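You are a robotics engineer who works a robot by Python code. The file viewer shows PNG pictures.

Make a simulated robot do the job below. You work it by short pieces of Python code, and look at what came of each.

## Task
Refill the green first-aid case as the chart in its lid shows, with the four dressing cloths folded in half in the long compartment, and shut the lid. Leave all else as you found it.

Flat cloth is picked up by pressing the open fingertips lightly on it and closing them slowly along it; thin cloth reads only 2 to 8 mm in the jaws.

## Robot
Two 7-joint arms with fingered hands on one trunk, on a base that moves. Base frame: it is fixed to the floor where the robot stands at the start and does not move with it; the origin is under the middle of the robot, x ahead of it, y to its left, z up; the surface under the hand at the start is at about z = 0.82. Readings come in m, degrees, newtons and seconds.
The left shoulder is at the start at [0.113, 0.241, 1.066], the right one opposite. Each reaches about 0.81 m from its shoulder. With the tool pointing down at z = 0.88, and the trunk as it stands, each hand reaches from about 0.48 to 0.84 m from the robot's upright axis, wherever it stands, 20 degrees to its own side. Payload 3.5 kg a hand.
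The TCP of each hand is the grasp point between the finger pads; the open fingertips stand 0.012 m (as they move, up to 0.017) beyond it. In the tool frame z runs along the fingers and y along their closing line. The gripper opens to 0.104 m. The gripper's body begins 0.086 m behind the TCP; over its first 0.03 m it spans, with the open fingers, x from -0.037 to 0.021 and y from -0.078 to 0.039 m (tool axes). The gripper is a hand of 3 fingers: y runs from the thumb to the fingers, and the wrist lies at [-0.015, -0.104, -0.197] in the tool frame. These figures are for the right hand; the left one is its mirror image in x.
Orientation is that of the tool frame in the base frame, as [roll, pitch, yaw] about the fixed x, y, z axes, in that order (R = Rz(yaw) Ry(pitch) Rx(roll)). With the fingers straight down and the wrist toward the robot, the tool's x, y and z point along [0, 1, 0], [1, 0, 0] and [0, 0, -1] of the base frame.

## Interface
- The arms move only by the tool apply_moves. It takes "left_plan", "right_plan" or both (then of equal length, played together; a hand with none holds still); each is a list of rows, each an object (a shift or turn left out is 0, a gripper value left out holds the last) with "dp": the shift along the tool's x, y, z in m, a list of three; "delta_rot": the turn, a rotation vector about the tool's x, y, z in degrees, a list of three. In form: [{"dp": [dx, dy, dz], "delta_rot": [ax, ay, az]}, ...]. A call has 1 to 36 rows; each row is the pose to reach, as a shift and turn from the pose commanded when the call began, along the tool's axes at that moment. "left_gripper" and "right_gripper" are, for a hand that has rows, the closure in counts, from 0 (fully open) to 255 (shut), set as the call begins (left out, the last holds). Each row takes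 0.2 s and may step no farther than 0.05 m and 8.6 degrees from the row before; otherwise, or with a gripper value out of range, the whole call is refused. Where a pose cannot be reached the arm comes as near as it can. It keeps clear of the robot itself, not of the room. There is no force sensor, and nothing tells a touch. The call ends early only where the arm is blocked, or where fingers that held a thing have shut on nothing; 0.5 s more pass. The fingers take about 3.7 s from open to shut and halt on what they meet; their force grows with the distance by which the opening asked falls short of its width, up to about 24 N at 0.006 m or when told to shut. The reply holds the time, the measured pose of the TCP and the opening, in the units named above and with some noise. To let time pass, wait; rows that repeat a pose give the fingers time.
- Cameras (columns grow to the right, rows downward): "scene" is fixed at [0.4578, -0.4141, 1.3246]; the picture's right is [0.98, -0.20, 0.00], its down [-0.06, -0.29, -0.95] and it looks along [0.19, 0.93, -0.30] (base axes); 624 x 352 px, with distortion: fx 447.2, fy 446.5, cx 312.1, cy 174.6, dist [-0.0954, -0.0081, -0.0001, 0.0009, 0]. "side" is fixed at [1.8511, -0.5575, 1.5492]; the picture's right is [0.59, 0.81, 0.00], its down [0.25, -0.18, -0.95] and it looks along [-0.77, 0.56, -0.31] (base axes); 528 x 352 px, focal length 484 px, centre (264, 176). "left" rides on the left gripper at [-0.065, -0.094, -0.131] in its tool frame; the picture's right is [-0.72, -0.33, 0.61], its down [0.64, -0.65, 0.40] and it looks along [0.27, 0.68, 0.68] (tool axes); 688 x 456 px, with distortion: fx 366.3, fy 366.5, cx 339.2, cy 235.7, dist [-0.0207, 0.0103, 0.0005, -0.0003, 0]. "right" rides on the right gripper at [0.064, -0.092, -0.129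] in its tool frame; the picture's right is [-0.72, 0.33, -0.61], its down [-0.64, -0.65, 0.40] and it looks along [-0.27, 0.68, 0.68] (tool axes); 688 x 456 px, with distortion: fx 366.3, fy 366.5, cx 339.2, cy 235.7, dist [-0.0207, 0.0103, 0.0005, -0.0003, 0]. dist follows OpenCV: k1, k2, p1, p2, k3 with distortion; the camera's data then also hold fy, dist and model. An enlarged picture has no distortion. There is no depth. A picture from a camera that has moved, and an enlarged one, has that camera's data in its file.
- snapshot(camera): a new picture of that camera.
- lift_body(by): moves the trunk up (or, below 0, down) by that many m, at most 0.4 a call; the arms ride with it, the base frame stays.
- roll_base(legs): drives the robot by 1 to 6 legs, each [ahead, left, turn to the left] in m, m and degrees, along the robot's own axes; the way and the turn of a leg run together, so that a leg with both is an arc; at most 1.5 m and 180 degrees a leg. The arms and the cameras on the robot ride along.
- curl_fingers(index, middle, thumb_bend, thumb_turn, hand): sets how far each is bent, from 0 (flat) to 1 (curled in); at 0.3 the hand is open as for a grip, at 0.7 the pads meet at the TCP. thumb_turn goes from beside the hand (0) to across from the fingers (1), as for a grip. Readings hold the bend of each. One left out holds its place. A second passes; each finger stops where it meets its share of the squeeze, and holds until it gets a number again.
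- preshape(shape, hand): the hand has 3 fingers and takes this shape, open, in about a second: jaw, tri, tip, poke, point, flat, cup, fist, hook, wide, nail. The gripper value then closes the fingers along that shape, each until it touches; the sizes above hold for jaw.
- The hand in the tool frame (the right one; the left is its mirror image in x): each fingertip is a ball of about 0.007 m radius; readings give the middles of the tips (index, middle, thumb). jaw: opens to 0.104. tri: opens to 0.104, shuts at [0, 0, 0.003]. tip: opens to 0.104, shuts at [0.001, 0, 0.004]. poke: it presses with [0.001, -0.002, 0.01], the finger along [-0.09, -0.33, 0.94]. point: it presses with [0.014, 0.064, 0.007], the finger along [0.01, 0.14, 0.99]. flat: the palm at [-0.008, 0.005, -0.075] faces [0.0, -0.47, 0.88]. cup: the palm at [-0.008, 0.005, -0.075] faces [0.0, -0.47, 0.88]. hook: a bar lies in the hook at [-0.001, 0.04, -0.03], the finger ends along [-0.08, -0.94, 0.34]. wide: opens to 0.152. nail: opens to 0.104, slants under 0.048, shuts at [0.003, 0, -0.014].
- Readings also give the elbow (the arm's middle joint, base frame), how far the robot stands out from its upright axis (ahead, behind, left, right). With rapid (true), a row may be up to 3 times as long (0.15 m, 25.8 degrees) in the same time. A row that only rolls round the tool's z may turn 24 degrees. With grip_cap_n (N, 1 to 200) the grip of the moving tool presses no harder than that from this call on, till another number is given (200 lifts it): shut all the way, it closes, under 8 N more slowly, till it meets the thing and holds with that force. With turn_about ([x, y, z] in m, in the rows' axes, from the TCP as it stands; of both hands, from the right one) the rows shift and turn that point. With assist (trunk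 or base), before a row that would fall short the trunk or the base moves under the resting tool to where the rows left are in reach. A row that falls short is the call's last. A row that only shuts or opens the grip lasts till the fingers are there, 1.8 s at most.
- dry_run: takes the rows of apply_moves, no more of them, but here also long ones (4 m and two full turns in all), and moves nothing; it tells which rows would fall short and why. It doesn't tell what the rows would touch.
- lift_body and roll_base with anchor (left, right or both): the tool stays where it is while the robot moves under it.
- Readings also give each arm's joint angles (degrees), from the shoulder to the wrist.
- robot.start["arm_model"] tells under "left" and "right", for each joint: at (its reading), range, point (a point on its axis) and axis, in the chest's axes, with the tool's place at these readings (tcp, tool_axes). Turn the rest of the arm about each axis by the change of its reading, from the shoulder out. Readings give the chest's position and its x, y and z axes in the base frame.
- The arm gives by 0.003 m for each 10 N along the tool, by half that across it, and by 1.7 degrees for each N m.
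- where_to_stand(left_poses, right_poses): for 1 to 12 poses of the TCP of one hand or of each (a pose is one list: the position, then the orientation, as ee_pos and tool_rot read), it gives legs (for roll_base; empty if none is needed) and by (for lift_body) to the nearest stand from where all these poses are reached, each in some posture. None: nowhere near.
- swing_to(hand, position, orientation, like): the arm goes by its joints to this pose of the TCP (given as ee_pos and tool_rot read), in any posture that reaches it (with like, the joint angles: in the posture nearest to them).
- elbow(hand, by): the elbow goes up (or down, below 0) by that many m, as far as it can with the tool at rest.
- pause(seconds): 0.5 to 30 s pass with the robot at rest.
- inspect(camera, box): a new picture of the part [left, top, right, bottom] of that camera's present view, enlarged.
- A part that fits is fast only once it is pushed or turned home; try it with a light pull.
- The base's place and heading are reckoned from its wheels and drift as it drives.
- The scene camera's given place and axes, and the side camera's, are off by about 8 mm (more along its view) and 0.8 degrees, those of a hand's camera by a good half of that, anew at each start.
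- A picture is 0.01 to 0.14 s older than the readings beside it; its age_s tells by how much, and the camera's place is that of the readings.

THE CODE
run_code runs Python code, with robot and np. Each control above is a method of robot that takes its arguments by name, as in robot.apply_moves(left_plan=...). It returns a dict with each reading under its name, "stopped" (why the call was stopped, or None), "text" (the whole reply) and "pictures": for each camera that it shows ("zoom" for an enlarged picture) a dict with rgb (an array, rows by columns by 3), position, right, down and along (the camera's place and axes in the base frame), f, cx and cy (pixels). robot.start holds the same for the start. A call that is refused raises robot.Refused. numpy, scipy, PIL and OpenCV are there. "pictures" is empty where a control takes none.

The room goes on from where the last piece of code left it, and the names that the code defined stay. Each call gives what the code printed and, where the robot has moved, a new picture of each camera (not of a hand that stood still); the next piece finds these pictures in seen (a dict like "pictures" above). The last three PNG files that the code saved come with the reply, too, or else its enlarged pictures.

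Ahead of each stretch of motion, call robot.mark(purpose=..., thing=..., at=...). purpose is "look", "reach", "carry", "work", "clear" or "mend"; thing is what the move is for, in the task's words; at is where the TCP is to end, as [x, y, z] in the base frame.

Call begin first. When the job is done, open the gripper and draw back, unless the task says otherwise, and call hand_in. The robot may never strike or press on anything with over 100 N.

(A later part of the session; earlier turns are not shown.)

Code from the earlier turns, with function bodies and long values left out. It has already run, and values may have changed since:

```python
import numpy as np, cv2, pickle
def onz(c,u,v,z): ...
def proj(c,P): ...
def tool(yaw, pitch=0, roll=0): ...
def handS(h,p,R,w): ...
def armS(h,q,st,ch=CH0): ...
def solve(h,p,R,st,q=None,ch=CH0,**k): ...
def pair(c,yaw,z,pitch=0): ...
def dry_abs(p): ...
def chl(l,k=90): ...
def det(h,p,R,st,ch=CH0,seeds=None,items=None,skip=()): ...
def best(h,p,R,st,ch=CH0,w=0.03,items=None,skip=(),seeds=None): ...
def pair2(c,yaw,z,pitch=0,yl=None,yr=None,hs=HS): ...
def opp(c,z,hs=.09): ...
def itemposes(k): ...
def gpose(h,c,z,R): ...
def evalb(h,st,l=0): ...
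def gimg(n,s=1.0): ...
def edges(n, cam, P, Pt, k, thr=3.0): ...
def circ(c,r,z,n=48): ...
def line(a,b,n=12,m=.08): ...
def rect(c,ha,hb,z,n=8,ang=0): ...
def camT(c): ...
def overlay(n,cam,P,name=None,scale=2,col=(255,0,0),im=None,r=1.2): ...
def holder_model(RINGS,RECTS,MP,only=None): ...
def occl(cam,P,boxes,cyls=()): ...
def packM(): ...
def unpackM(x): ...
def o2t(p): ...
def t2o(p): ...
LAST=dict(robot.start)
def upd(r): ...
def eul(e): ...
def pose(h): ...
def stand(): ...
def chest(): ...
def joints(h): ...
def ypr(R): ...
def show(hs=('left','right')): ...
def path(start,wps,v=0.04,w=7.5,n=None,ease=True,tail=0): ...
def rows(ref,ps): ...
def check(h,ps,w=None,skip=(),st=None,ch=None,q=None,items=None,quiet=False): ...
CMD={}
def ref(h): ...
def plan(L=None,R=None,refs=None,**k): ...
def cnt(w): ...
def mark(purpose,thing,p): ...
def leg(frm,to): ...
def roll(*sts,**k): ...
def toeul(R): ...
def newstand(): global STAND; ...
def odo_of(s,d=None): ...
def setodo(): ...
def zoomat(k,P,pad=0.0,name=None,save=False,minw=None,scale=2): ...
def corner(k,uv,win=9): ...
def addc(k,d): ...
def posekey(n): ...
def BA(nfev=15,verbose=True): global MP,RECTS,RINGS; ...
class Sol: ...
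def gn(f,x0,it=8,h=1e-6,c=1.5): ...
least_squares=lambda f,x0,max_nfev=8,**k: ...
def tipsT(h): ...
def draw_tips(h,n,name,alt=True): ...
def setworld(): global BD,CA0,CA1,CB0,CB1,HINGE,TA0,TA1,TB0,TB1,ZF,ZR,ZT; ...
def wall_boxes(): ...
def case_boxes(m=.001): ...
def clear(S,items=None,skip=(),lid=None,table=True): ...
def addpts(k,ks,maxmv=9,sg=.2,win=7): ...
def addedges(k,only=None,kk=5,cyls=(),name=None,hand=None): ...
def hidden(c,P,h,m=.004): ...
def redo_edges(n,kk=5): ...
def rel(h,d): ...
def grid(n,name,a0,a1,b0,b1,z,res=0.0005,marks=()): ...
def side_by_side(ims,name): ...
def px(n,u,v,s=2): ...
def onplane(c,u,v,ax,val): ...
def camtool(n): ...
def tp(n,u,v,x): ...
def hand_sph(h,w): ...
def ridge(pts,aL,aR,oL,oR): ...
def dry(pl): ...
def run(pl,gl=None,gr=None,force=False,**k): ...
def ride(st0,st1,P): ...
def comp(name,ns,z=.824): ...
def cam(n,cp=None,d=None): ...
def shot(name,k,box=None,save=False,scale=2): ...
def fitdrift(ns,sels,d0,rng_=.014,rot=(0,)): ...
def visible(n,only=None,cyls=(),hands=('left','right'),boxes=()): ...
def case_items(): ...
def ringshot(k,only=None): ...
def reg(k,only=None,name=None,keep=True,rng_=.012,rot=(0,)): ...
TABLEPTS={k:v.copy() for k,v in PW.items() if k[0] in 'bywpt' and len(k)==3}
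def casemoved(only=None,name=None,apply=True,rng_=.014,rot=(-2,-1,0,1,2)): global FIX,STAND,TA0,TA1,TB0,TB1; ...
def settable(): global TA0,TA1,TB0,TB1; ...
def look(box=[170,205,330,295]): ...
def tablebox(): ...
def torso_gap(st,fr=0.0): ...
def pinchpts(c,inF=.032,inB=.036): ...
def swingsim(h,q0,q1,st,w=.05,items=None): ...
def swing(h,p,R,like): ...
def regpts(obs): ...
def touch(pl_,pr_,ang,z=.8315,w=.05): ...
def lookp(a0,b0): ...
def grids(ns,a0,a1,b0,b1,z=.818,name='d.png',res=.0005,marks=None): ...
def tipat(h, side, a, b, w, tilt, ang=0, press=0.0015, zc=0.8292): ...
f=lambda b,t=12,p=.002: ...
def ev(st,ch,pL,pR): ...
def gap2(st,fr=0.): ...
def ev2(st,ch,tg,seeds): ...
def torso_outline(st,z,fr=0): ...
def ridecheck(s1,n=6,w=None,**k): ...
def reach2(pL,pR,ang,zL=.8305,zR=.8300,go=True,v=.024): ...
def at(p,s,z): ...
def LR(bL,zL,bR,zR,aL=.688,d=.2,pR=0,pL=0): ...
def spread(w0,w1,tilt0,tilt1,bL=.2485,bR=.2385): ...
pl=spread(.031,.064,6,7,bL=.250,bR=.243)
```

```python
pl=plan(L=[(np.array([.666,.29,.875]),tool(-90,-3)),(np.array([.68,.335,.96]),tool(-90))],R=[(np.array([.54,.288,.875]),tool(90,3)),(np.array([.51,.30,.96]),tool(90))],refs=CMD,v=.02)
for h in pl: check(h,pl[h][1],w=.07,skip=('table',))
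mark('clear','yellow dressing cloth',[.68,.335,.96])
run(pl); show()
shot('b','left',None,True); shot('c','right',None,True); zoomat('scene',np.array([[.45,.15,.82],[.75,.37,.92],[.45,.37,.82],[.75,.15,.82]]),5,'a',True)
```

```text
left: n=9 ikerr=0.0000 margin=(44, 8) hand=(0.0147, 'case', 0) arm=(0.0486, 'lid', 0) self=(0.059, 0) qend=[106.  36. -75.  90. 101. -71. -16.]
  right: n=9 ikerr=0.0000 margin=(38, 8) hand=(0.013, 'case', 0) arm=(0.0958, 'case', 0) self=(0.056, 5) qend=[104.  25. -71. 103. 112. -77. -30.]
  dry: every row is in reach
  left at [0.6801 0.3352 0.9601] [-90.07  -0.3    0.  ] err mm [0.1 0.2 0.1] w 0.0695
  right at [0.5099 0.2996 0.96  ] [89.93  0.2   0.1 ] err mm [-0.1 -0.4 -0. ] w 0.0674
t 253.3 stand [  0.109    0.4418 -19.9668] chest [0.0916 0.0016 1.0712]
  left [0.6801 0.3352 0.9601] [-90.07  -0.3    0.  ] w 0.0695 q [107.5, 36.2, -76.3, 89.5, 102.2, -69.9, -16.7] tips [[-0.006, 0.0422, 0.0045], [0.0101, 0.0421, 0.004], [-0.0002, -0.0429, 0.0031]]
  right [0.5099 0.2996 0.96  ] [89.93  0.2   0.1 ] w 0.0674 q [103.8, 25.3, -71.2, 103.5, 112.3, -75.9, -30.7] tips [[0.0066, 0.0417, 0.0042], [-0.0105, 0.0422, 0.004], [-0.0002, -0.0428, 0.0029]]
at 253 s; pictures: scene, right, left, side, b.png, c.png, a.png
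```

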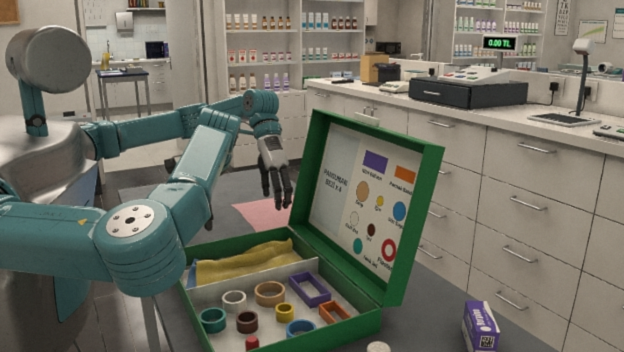

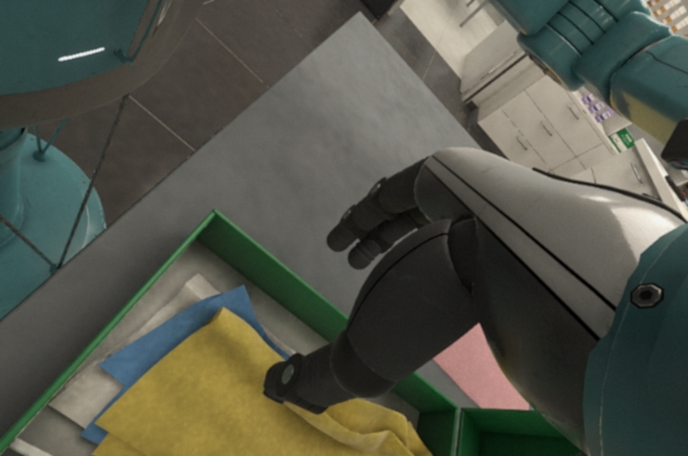

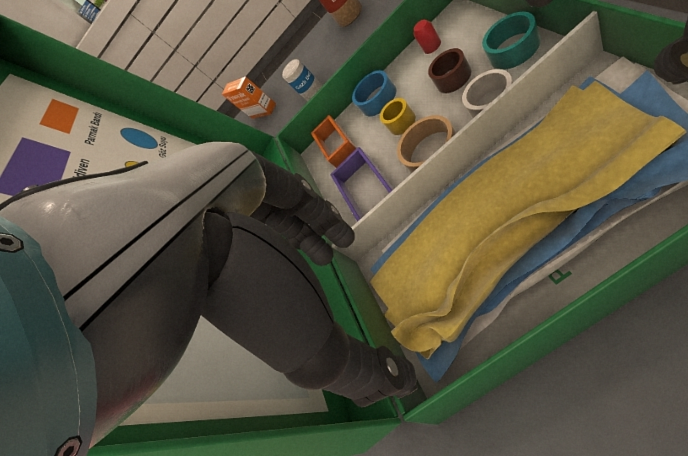

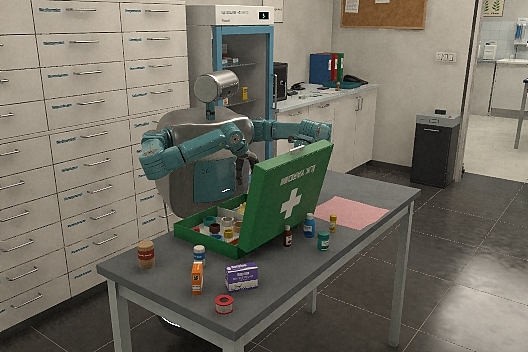

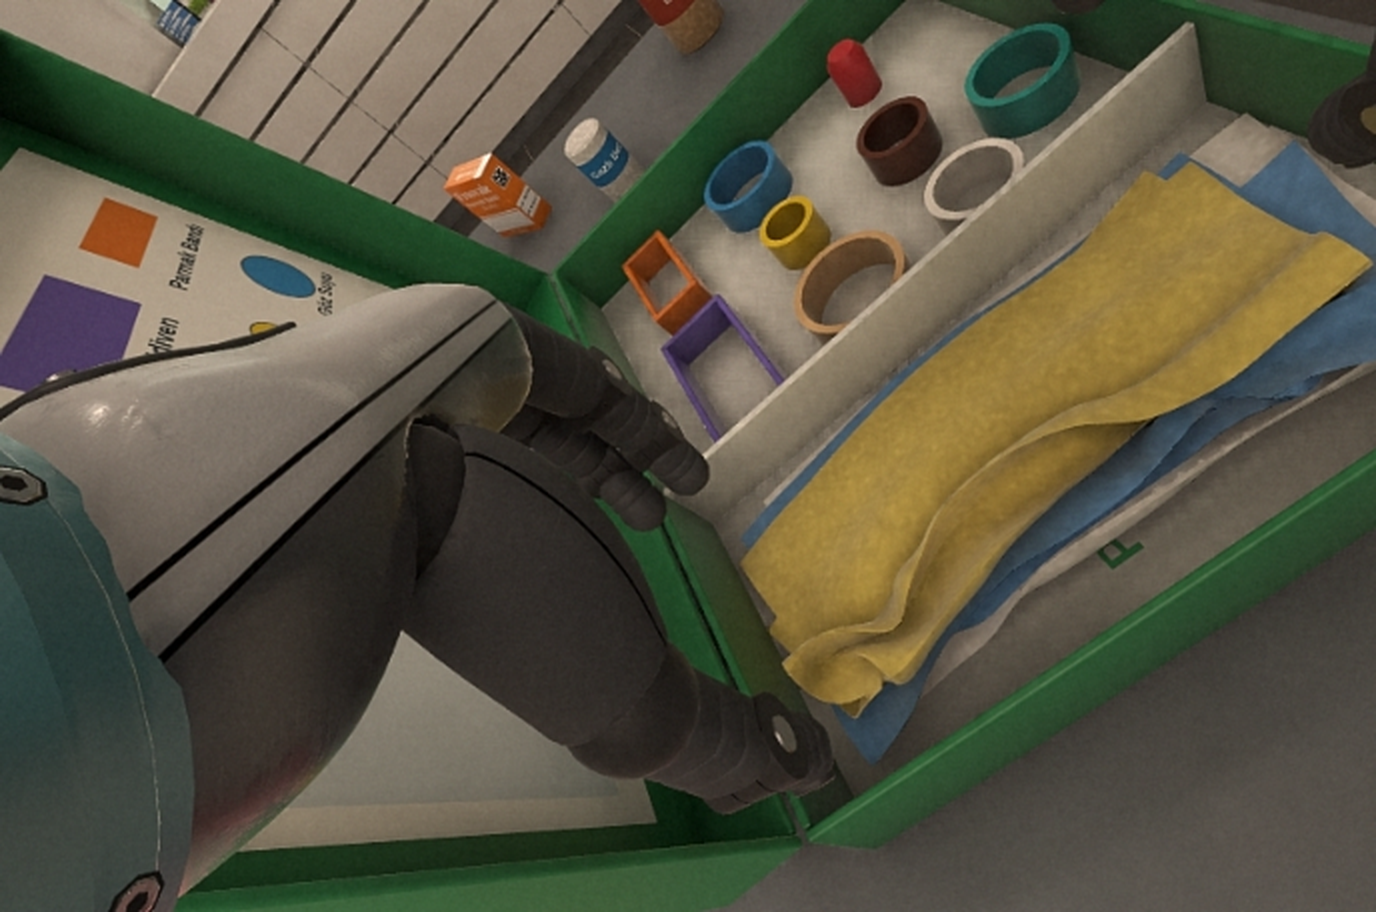

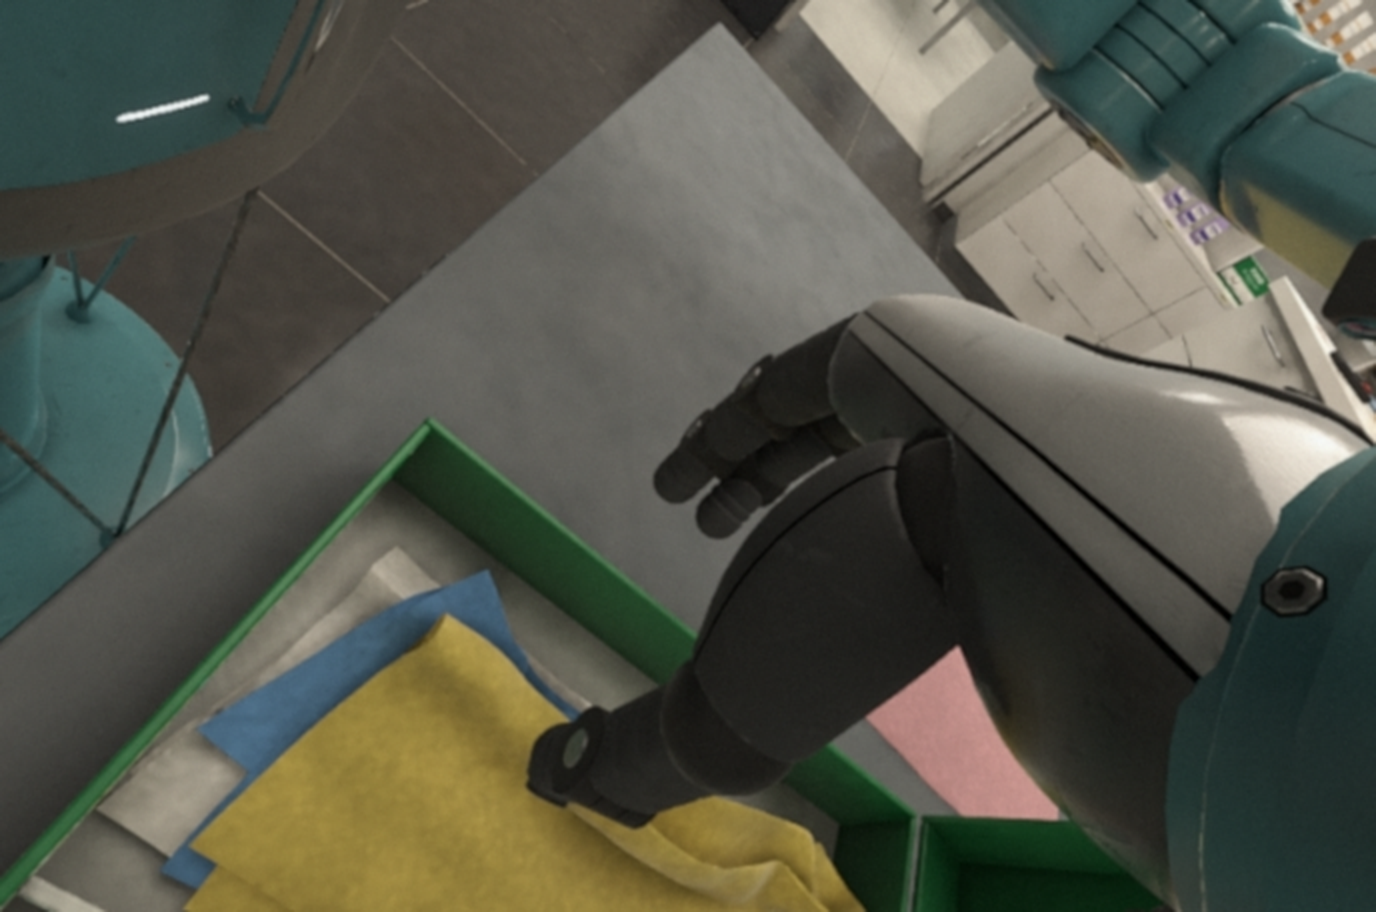

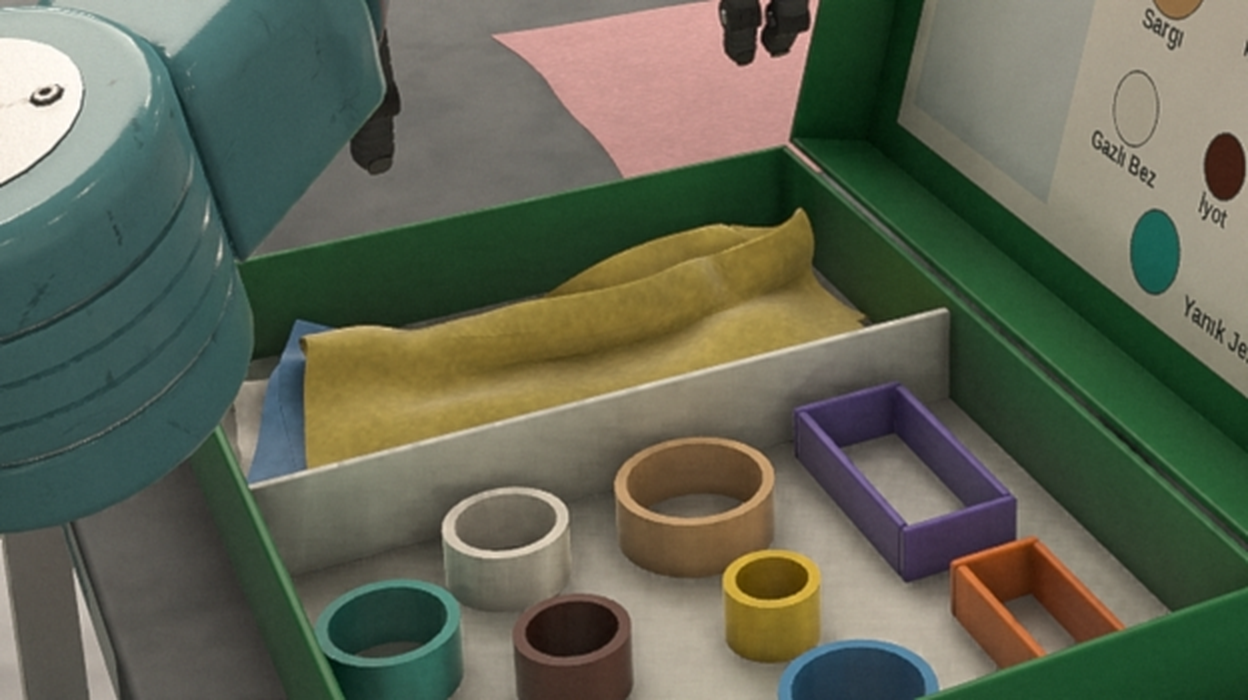

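```python
zoomat('left',np.array([[.72,.22,.83],[.45,.22,.83],[.72,.36,.84],[.45,.36,.85]]),5,'e',True)
grids(['e'],.43,.74,.19,.38,z=.832,res=.0003,marks=[])
Y=[(1147,173,.826),(1178,165,.827),(1325,232,.852),(1370,265,.852),(1225,385,.845),(1150,420,.84),(1010,545,.84),(910,678,.845),(858,715,.845),(785,670,.858),(742,565,.827),(900,390,.827),(1080,245,.826)]
P=np.array([onz(*px('b',u,v),z) for u,v,z in Y]); print(P.round(3))
import cv2
print('poly',cv2.contourArea((P[:,:2]*1e3).astype('f4'))/62500,'hull',cv2.contourArea(cv2.convexHull((P[:,:2]*1e3).astype('f4')))/62500)
print(casemoved())
```

```text
[[0.481 0.218 0.826]
 [0.473 0.226 0.827]
 [0.486 0.302 0.852]
 [0.489 0.319 0.852]
 [0.537 0.319 0.845]
 [0.558 0.311 0.84 ]
 [0.619 0.317 0.84 ]
 [0.674 0.337 0.845]
 [0.697 0.337 0.845]
 [0.709 0.312 0.858]
 [0.716 0.241 0.827]
 [0.61  0.222 0.827]
 [0.518 0.224 0.826]]
poly 0.3527992266467102 hull 0.38363150667333973
case moved by mm/deg [-0.07 -0.77  0.02] med px 0.17 650
None
at 253 s; pictures: e.png, d.png
```

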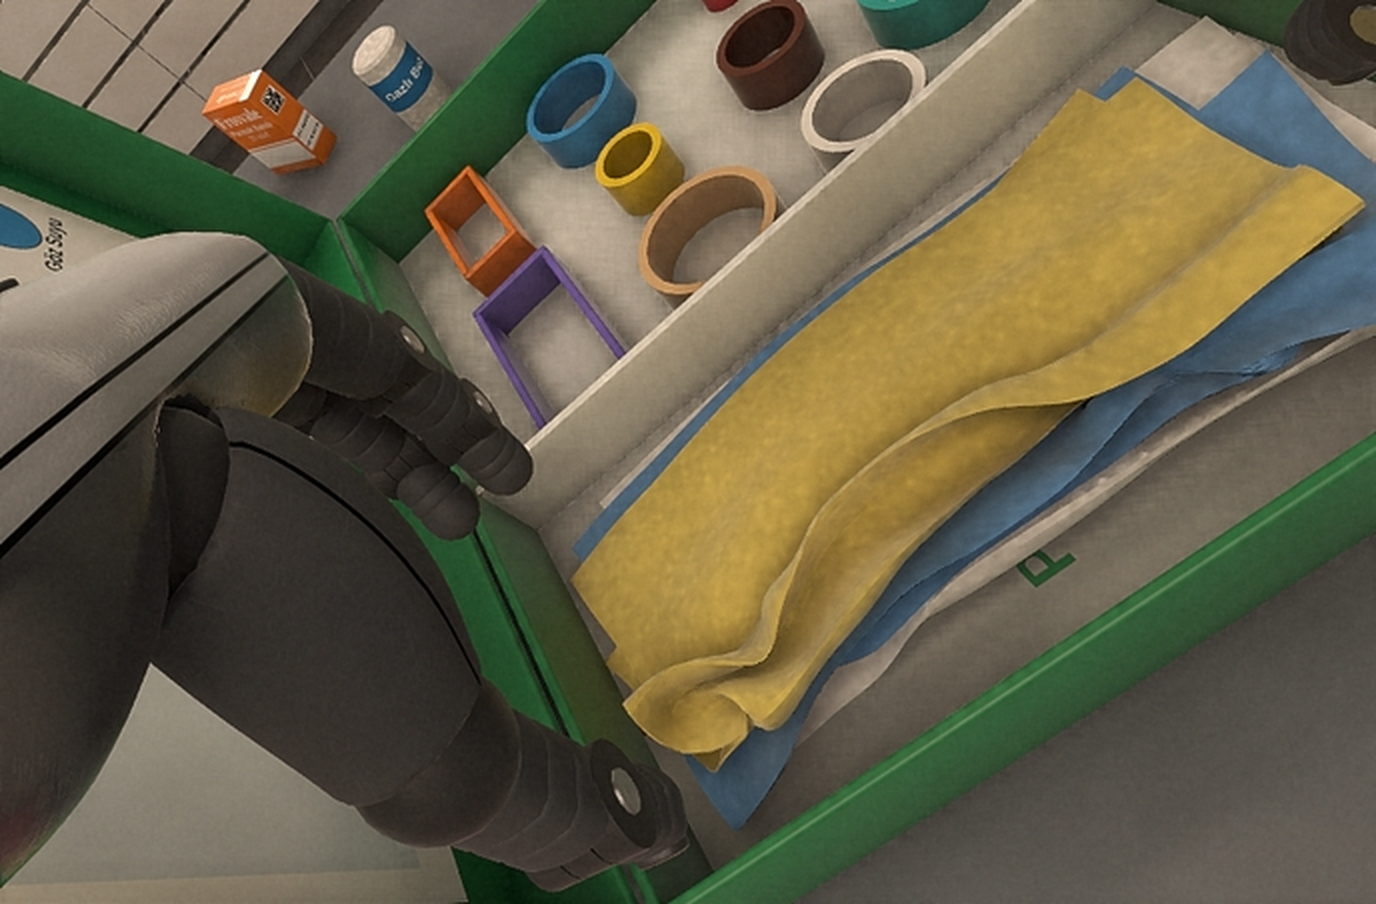

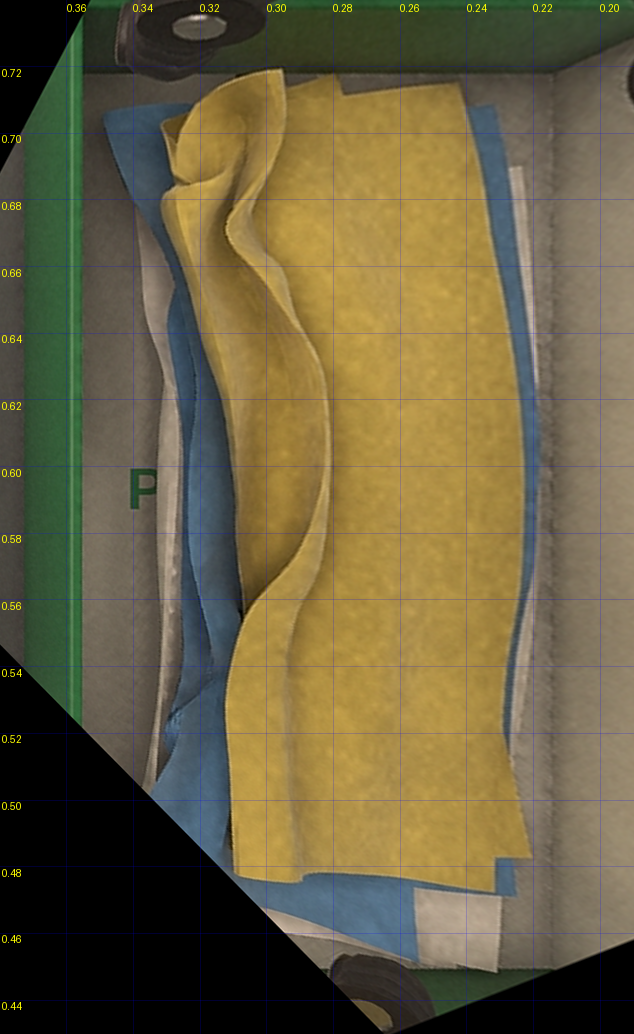

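```python
SK=(0.18,0.53,-12)
print(pinchpts('p'))
ridecheck(SK,n=10,w=.086)
st=stand()
for h,p,R in(('left',[.88,.553,.93],tool(-91.75)),('right',[.705,.559,.93],tool(88.25))):
    u=ride(SK,st,(np.array(p),R)); print(h,u[0],clear(handS(h,*u,.086)))
```

```text
(array([0.8935, 0.5537]), array([0.7096, 0.5594]), np.float64(-1.7697595924821816))
left (0.0051, 'lid') [0.7603 0.5036 0.9601]
right (0.0818, 'case') [0.5967 0.4447 0.96  ]
gap 0.017
left [0.8056 0.3683 0.93  ] (-0.0151, 'lid')
right [0.6332 0.3985 0.93  ] (0.0539, 'case')
at 253 s; pictures: none, as the robot has not moved
```

```python
def ridecheck2(sts,n=8,w=None,**k):
    st=stand(); seq=[st]+list(sts); S=[]
    for a_,b_ in zip(seq,seq[1:]): S+=[tuple(np.array(a_)*(1-s)+np.array(b_)*s) for s in np.linspace(0,1,n)]
    for h in('left','right'):
        u=pose(h); q=joints(h); r=[]
        for s_ in S:
            p,R=ride(st,s_,u); r.append(min(clear(handS(h,p,R,LAST[h+'_grip_width'] if w is None else w),**k),clear(armS(h,q,s_,chest())[0],**k)))
        print(h,min(r),ride(st,sts[-1],u)[0].round(3))
    print('gap',min(min(gap2(s_)) for s_ in S))
ridecheck2([(0.125,0.50,-17),SK])
for s in [SK,(0.18,0.56,-12),(0.182,0.58,-10),(0.182,0.60,-12),(0.18,0.56,-8)]:
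    pL,pR=np.array([.893,.5537]),np.array([.711,.5594])
    tg={'left':[(np.r_[pL,.83],tool(-91.75)),(np.r_[pL,.9],tool(-91.75))],'right':[(np.r_[pR,.83],tool(88.25)),(np.r_[pR,.9],tool(88.25))]}
    print(s,gap2(s),ev2(s,chest(),tg,{h:[joints(h)] for h in tg})); 
ridecheck2([(0.18,0.56,-12)]); ridecheck2([(0.182,0.60,-12)])
```

```text
left (0.0263, 'lid') [0.76  0.504 0.96 ]
right (0.0818, 'case') [0.597 0.445 0.96 ]
gap 0.017
(0.18, 0.53, -12) (np.float64(0.017), np.float64(0.215)) [(21, 0.039, 0.162, 0.58), (21, 0.012, 0.045, 0.519)]
(0.18, 0.56, -12) (np.float64(0.016), np.float64(0.189)) None
(0.182, 0.58, -10) (np.float64(0.018), np.float64(0.172)) None
(0.182, 0.6, -12) (np.float64(0.014), np.float64(0.155)) None
(0.18, 0.56, -8) (np.float64(0.024), np.float64(0.189)) None
left (0.0142, 'lid') [0.76  0.534 0.96 ]
right (0.0818, 'case') [0.597 0.475 0.96 ]
gap 0.016
left (0.0228, 'lid') [0.762 0.574 0.96 ]
right (0.0819, 'case') [0.599 0.515 0.96 ]
gap 0.014
at 253 s; pictures: none, as the robot has not moved
```

```python
mark('reach','pink dressing cloth',[.76,.504,.96])
roll((0.125,0.50,-17),SK); newstand(); show()
shot('b','left',None,True); shot('c','right',None,True)
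for k in('pFL','pFR','pBL','pBR','tFL','tBL'): print(k,proj(cam('b'),TABLEPTS[k][None]).round(1),proj(cam('c'),TABLEPTS[k][None]).round(1))
```

```text
[[-0.0032, 0.0593, 2.99], [0.0458, 0.0428, 5.0]] -> [  0.1778   0.5353 -12.3864]
t 255.2 stand [  0.1778   0.5353 -12.3864] chest [ 0.0937 -0.004   1.0713]
  left [0.7588 0.4997 0.9601] [-82.39  -0.1    0.  ] w 0.0695 q [107.4, 36.2, -76.2, 89.6, 102.2, -69.7, -16.7] tips [[-0.006, 0.0422, 0.0045], [0.0101, 0.0421, 0.004], [-0.0002, -0.0429, 0.0031]]
  right [0.5951 0.4421 0.9602] [97.71  0.1   0.1 ] w 0.0674 q [103.9, 25.2, -71.2, 103.5, 112.3, -76.0, -30.7] tips [[0.0066, 0.0417, 0.0042], [-0.0105, 0.0422, 0.004], [-0.0002, -0.0428, 0.0029]]
pFL [[932.7 787.9]] [[391.7 248.1]]
pFR [[515.9 228.1]] [[286.8 430.1]]
pBL [[340.6 744.3]] [[507.4 382.3]]
pBR [[289.5 356.7]] [[478.3 614.5]]
tFL [[-1623.7  -725.7]] [[336.   22.2]]
tBL [[ 2488990.  20079170.7]] [[523.9 250.8]]
at 255 s; pictures: scene, right, left, side, b.png, c.png
```

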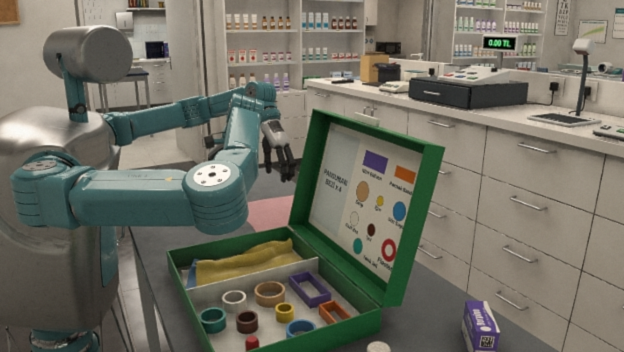

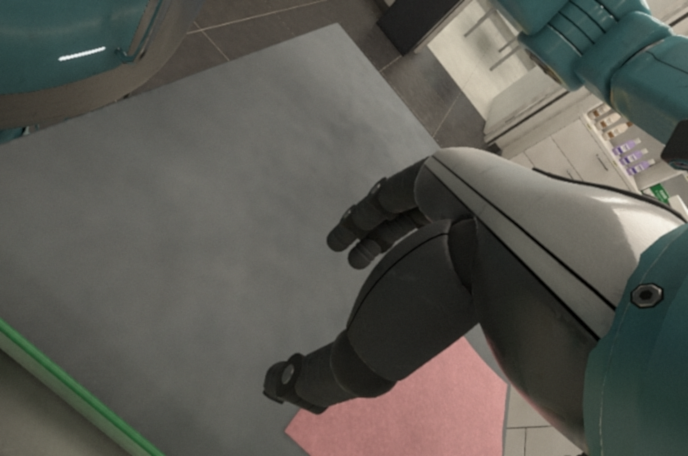

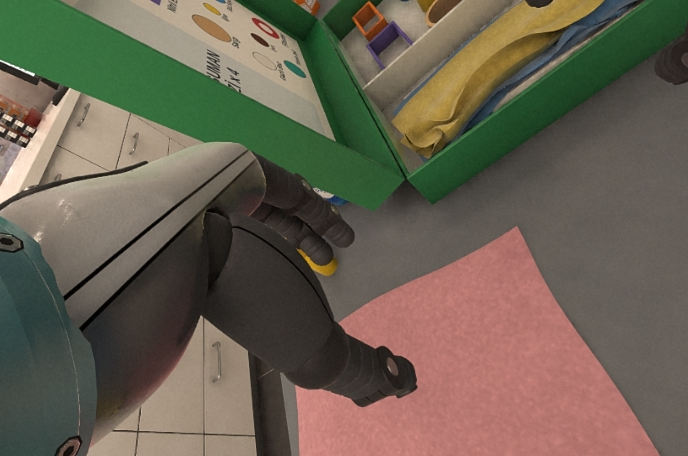

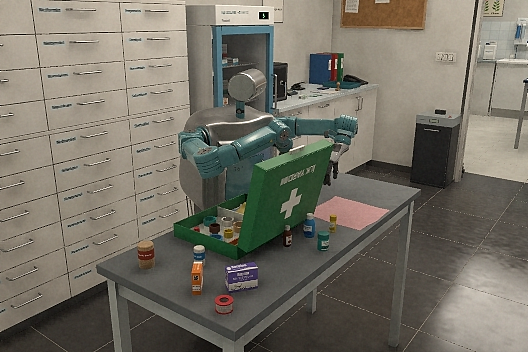

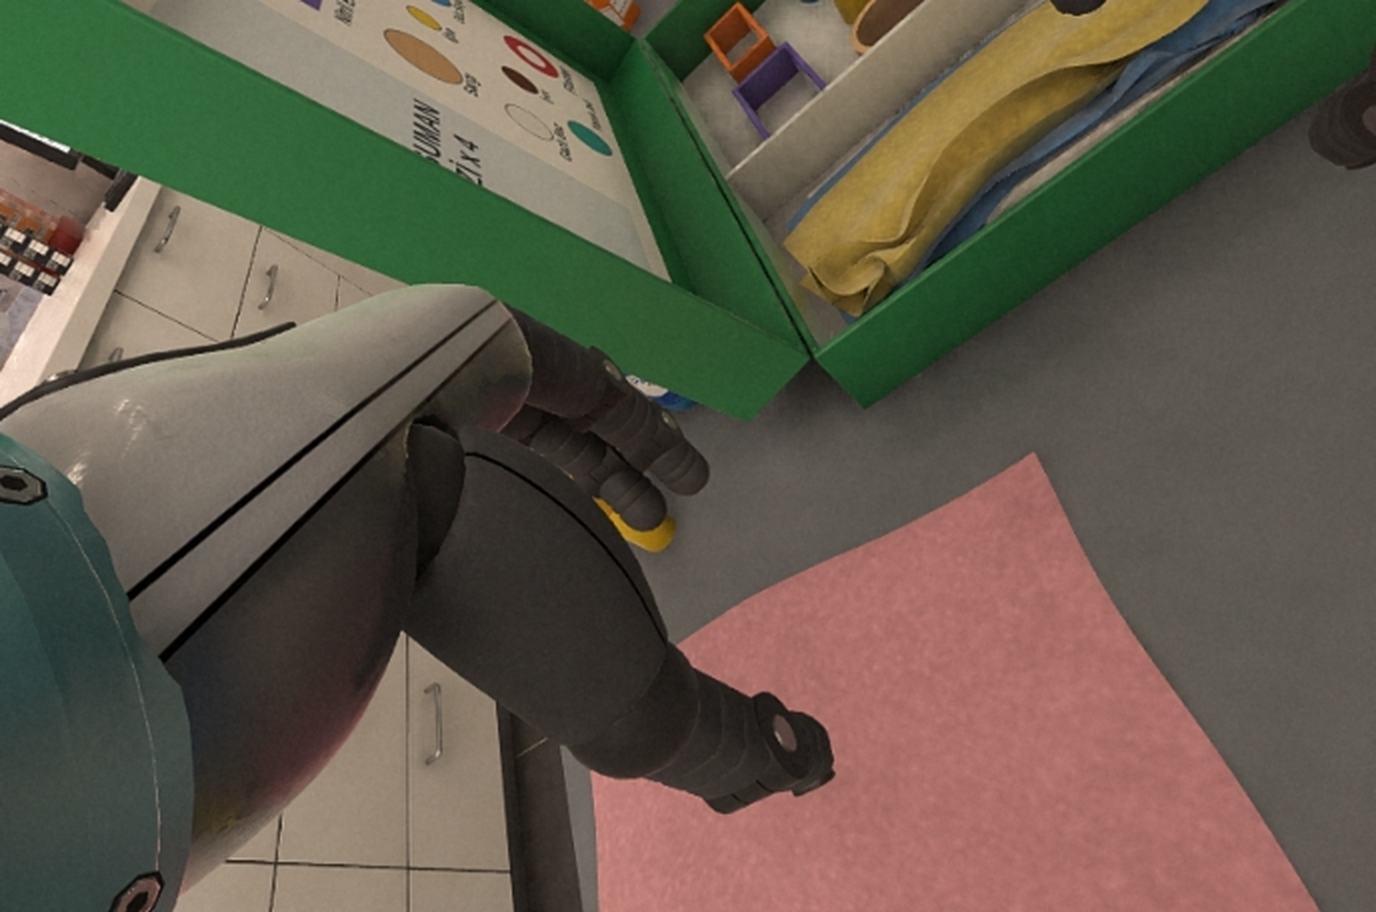

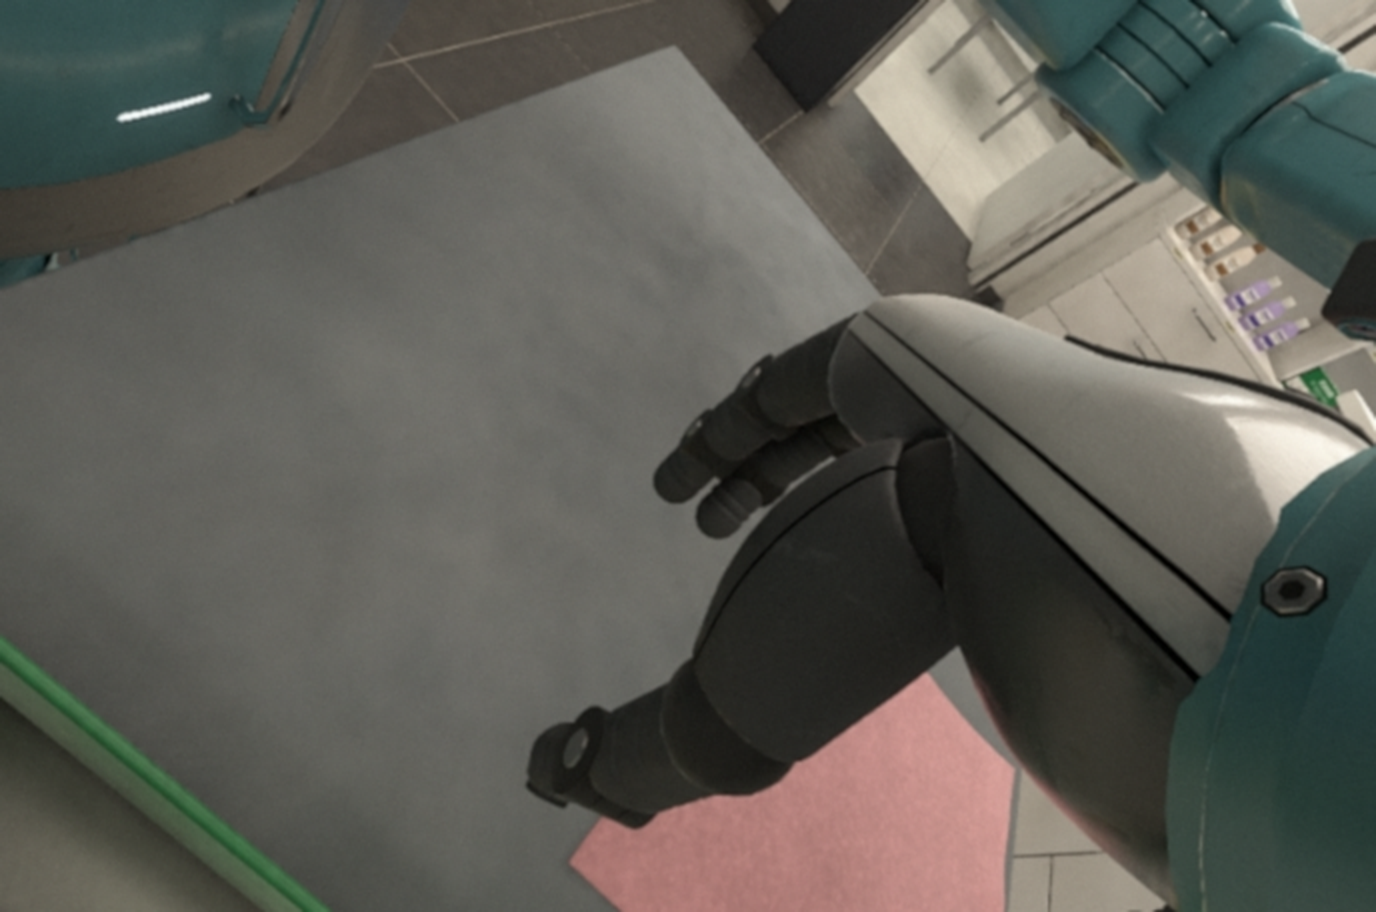

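```python
regpts({'left':{'pFR':(517,226.5)},'right':{'pFR':(285,431),'tFL':(338,23)}})
show()
pL,pR=np.array([.891,.5538]),np.array([.713,.5593])
reach2(pL,pR,-1.75,go=False)
```

```text
left pFR moved 3.5 [-1.6 -1.4  0. ]
  right pFR moved 3.8 [-1.7 -1.9  0. ]
  right tFL moved 2.6 [1.3 5.3 0. ]
drift [ 1.1 -1.2  0.3] res [ 0.   0.  -0.1 -0.4 -0.   5.2]
t 255.2 stand [  0.179    0.5342 -12.0847] chest [ 0.0937 -0.004   1.0713]
  left [0.7601 0.5016 0.9601] [-82.08  -0.1    0.  ] w 0.0695 q [107.4, 36.2, -76.2, 89.6, 102.2, -69.7, -16.7] tips [[-0.006, 0.0422, 0.0045], [0.0101, 0.0421, 0.004], [-0.0002, -0.0429, 0.0031]]
  right [0.5967 0.4431 0.9602] [98.02  0.1   0.1 ] w 0.0674 q [103.9, 25.2, -71.2, 103.5, 112.3, -76.0, -30.7] tips [[0.0066, 0.0417, 0.0042], [-0.0105, 0.0422, 0.004], [-0.0002, -0.0428, 0.0029]]
  left: n=14 ikerr=0.0000 margin=(25, 11) hand=(0.0766, 'lid', 0) arm=(0.2045, 'lid', 0) self=(0.043, 11) qend=[ 97.  16. -70.  27. 106. -79. -74.]
  right: n=14 ikerr=0.0000 margin=(21, 9) hand=(0.0438, 'lid', 13) arm=(0.0435, 'lid', 13) self=(0.013, 9) qend=[ 94.  -2. -80.  65.  98. -64. -40.]
  dry: every row is in reach
at 255 s; pictures: scene, side, 753_zoom.png, 755_zoom.png, 757_zoom.png
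```

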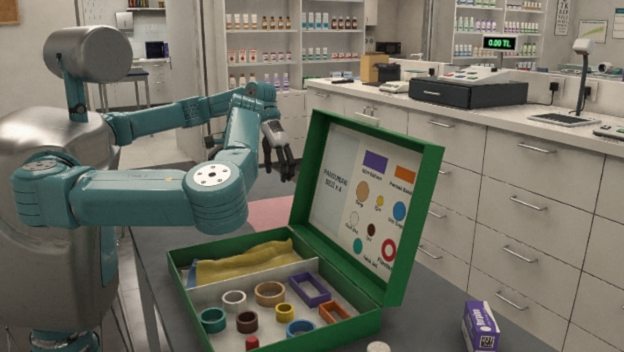

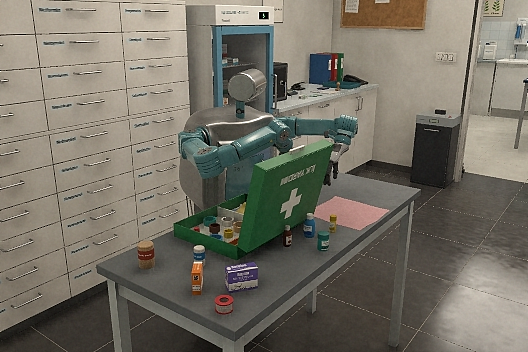

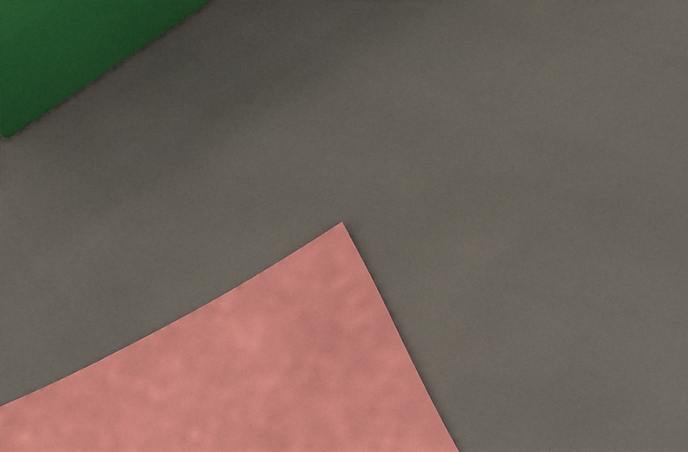

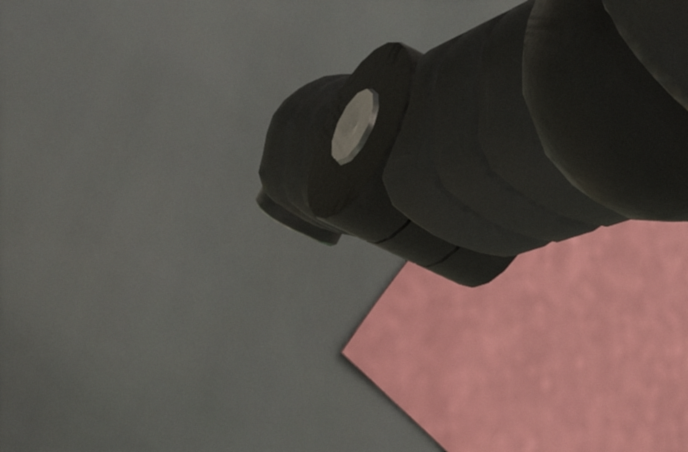

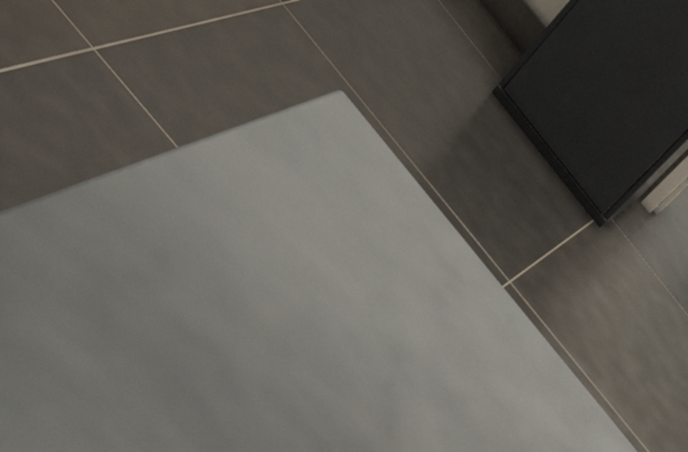

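```python
mark('reach','pink dressing cloth',np.r_[pL,.83])
reach2(pL,pR,-1.75)
print(tipsT('left').round(4),tipsT('right').round(4))
lookp(0,0)
```

```text
left: n=14 ikerr=0.0000 margin=(25, 11) hand=(0.0766, 'lid', 0) arm=(0.2045, 'lid', 0) self=(0.043, 11) qend=[ 97.  16. -70.  27. 106. -79. -74.]
  right: n=14 ikerr=0.0000 margin=(21, 9) hand=(0.0438, 'lid', 13) arm=(0.0435, 'lid', 13) self=(0.013, 9) qend=[ 94.  -2. -80.  65.  98. -64. -40.]
  dry: every row is in reach
  left at [0.8914 0.5541 0.8315] [-91.58   0.5    0.1 ] err mm [0.4 0.3 1. ] w 0.0858
  right at [0.7137 0.5598 0.8308] [88.32  0.6  -0.2 ] err mm [0.7 0.5 0.8] w 0.0839
t 258.4 stand [  0.1792   0.5343 -12.0847] chest [ 0.0936 -0.0039  1.0714]
  left [0.8914 0.5541 0.8315] [-91.58   0.5    0.1 ] w 0.0858 q [97.0, 16.1, -70.9, 27.0, 107.3, -78.4, -73.6] tips [[-0.0063, 0.0501, 0.0034], [0.0107, 0.0503, 0.0031], [-0.0001, -0.051, 0.0026]]
  right [0.7137 0.5598 0.8308] [88.32  0.6  -0.2 ] w 0.0839 q [96.9, -1.5, -85.1, 64.8, 103.7, -60.8, -40.5] tips [[0.0069, 0.0505, 0.0037], [-0.0107, 0.0493, 0.0037], [0.0006, -0.0511, 0.0033]]
[[0.8838 0.5042 0.8285]
 [0.9007 0.5035 0.8289]
 [0.8928 0.605  0.8285]] [[0.7083 0.6106 0.8276]
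 [0.7258 0.6088 0.8277]
 [0.7116 0.5088 0.827 ]]
at 258 s; pictures: scene, right, left, side, b.png, c.png, a.png
```

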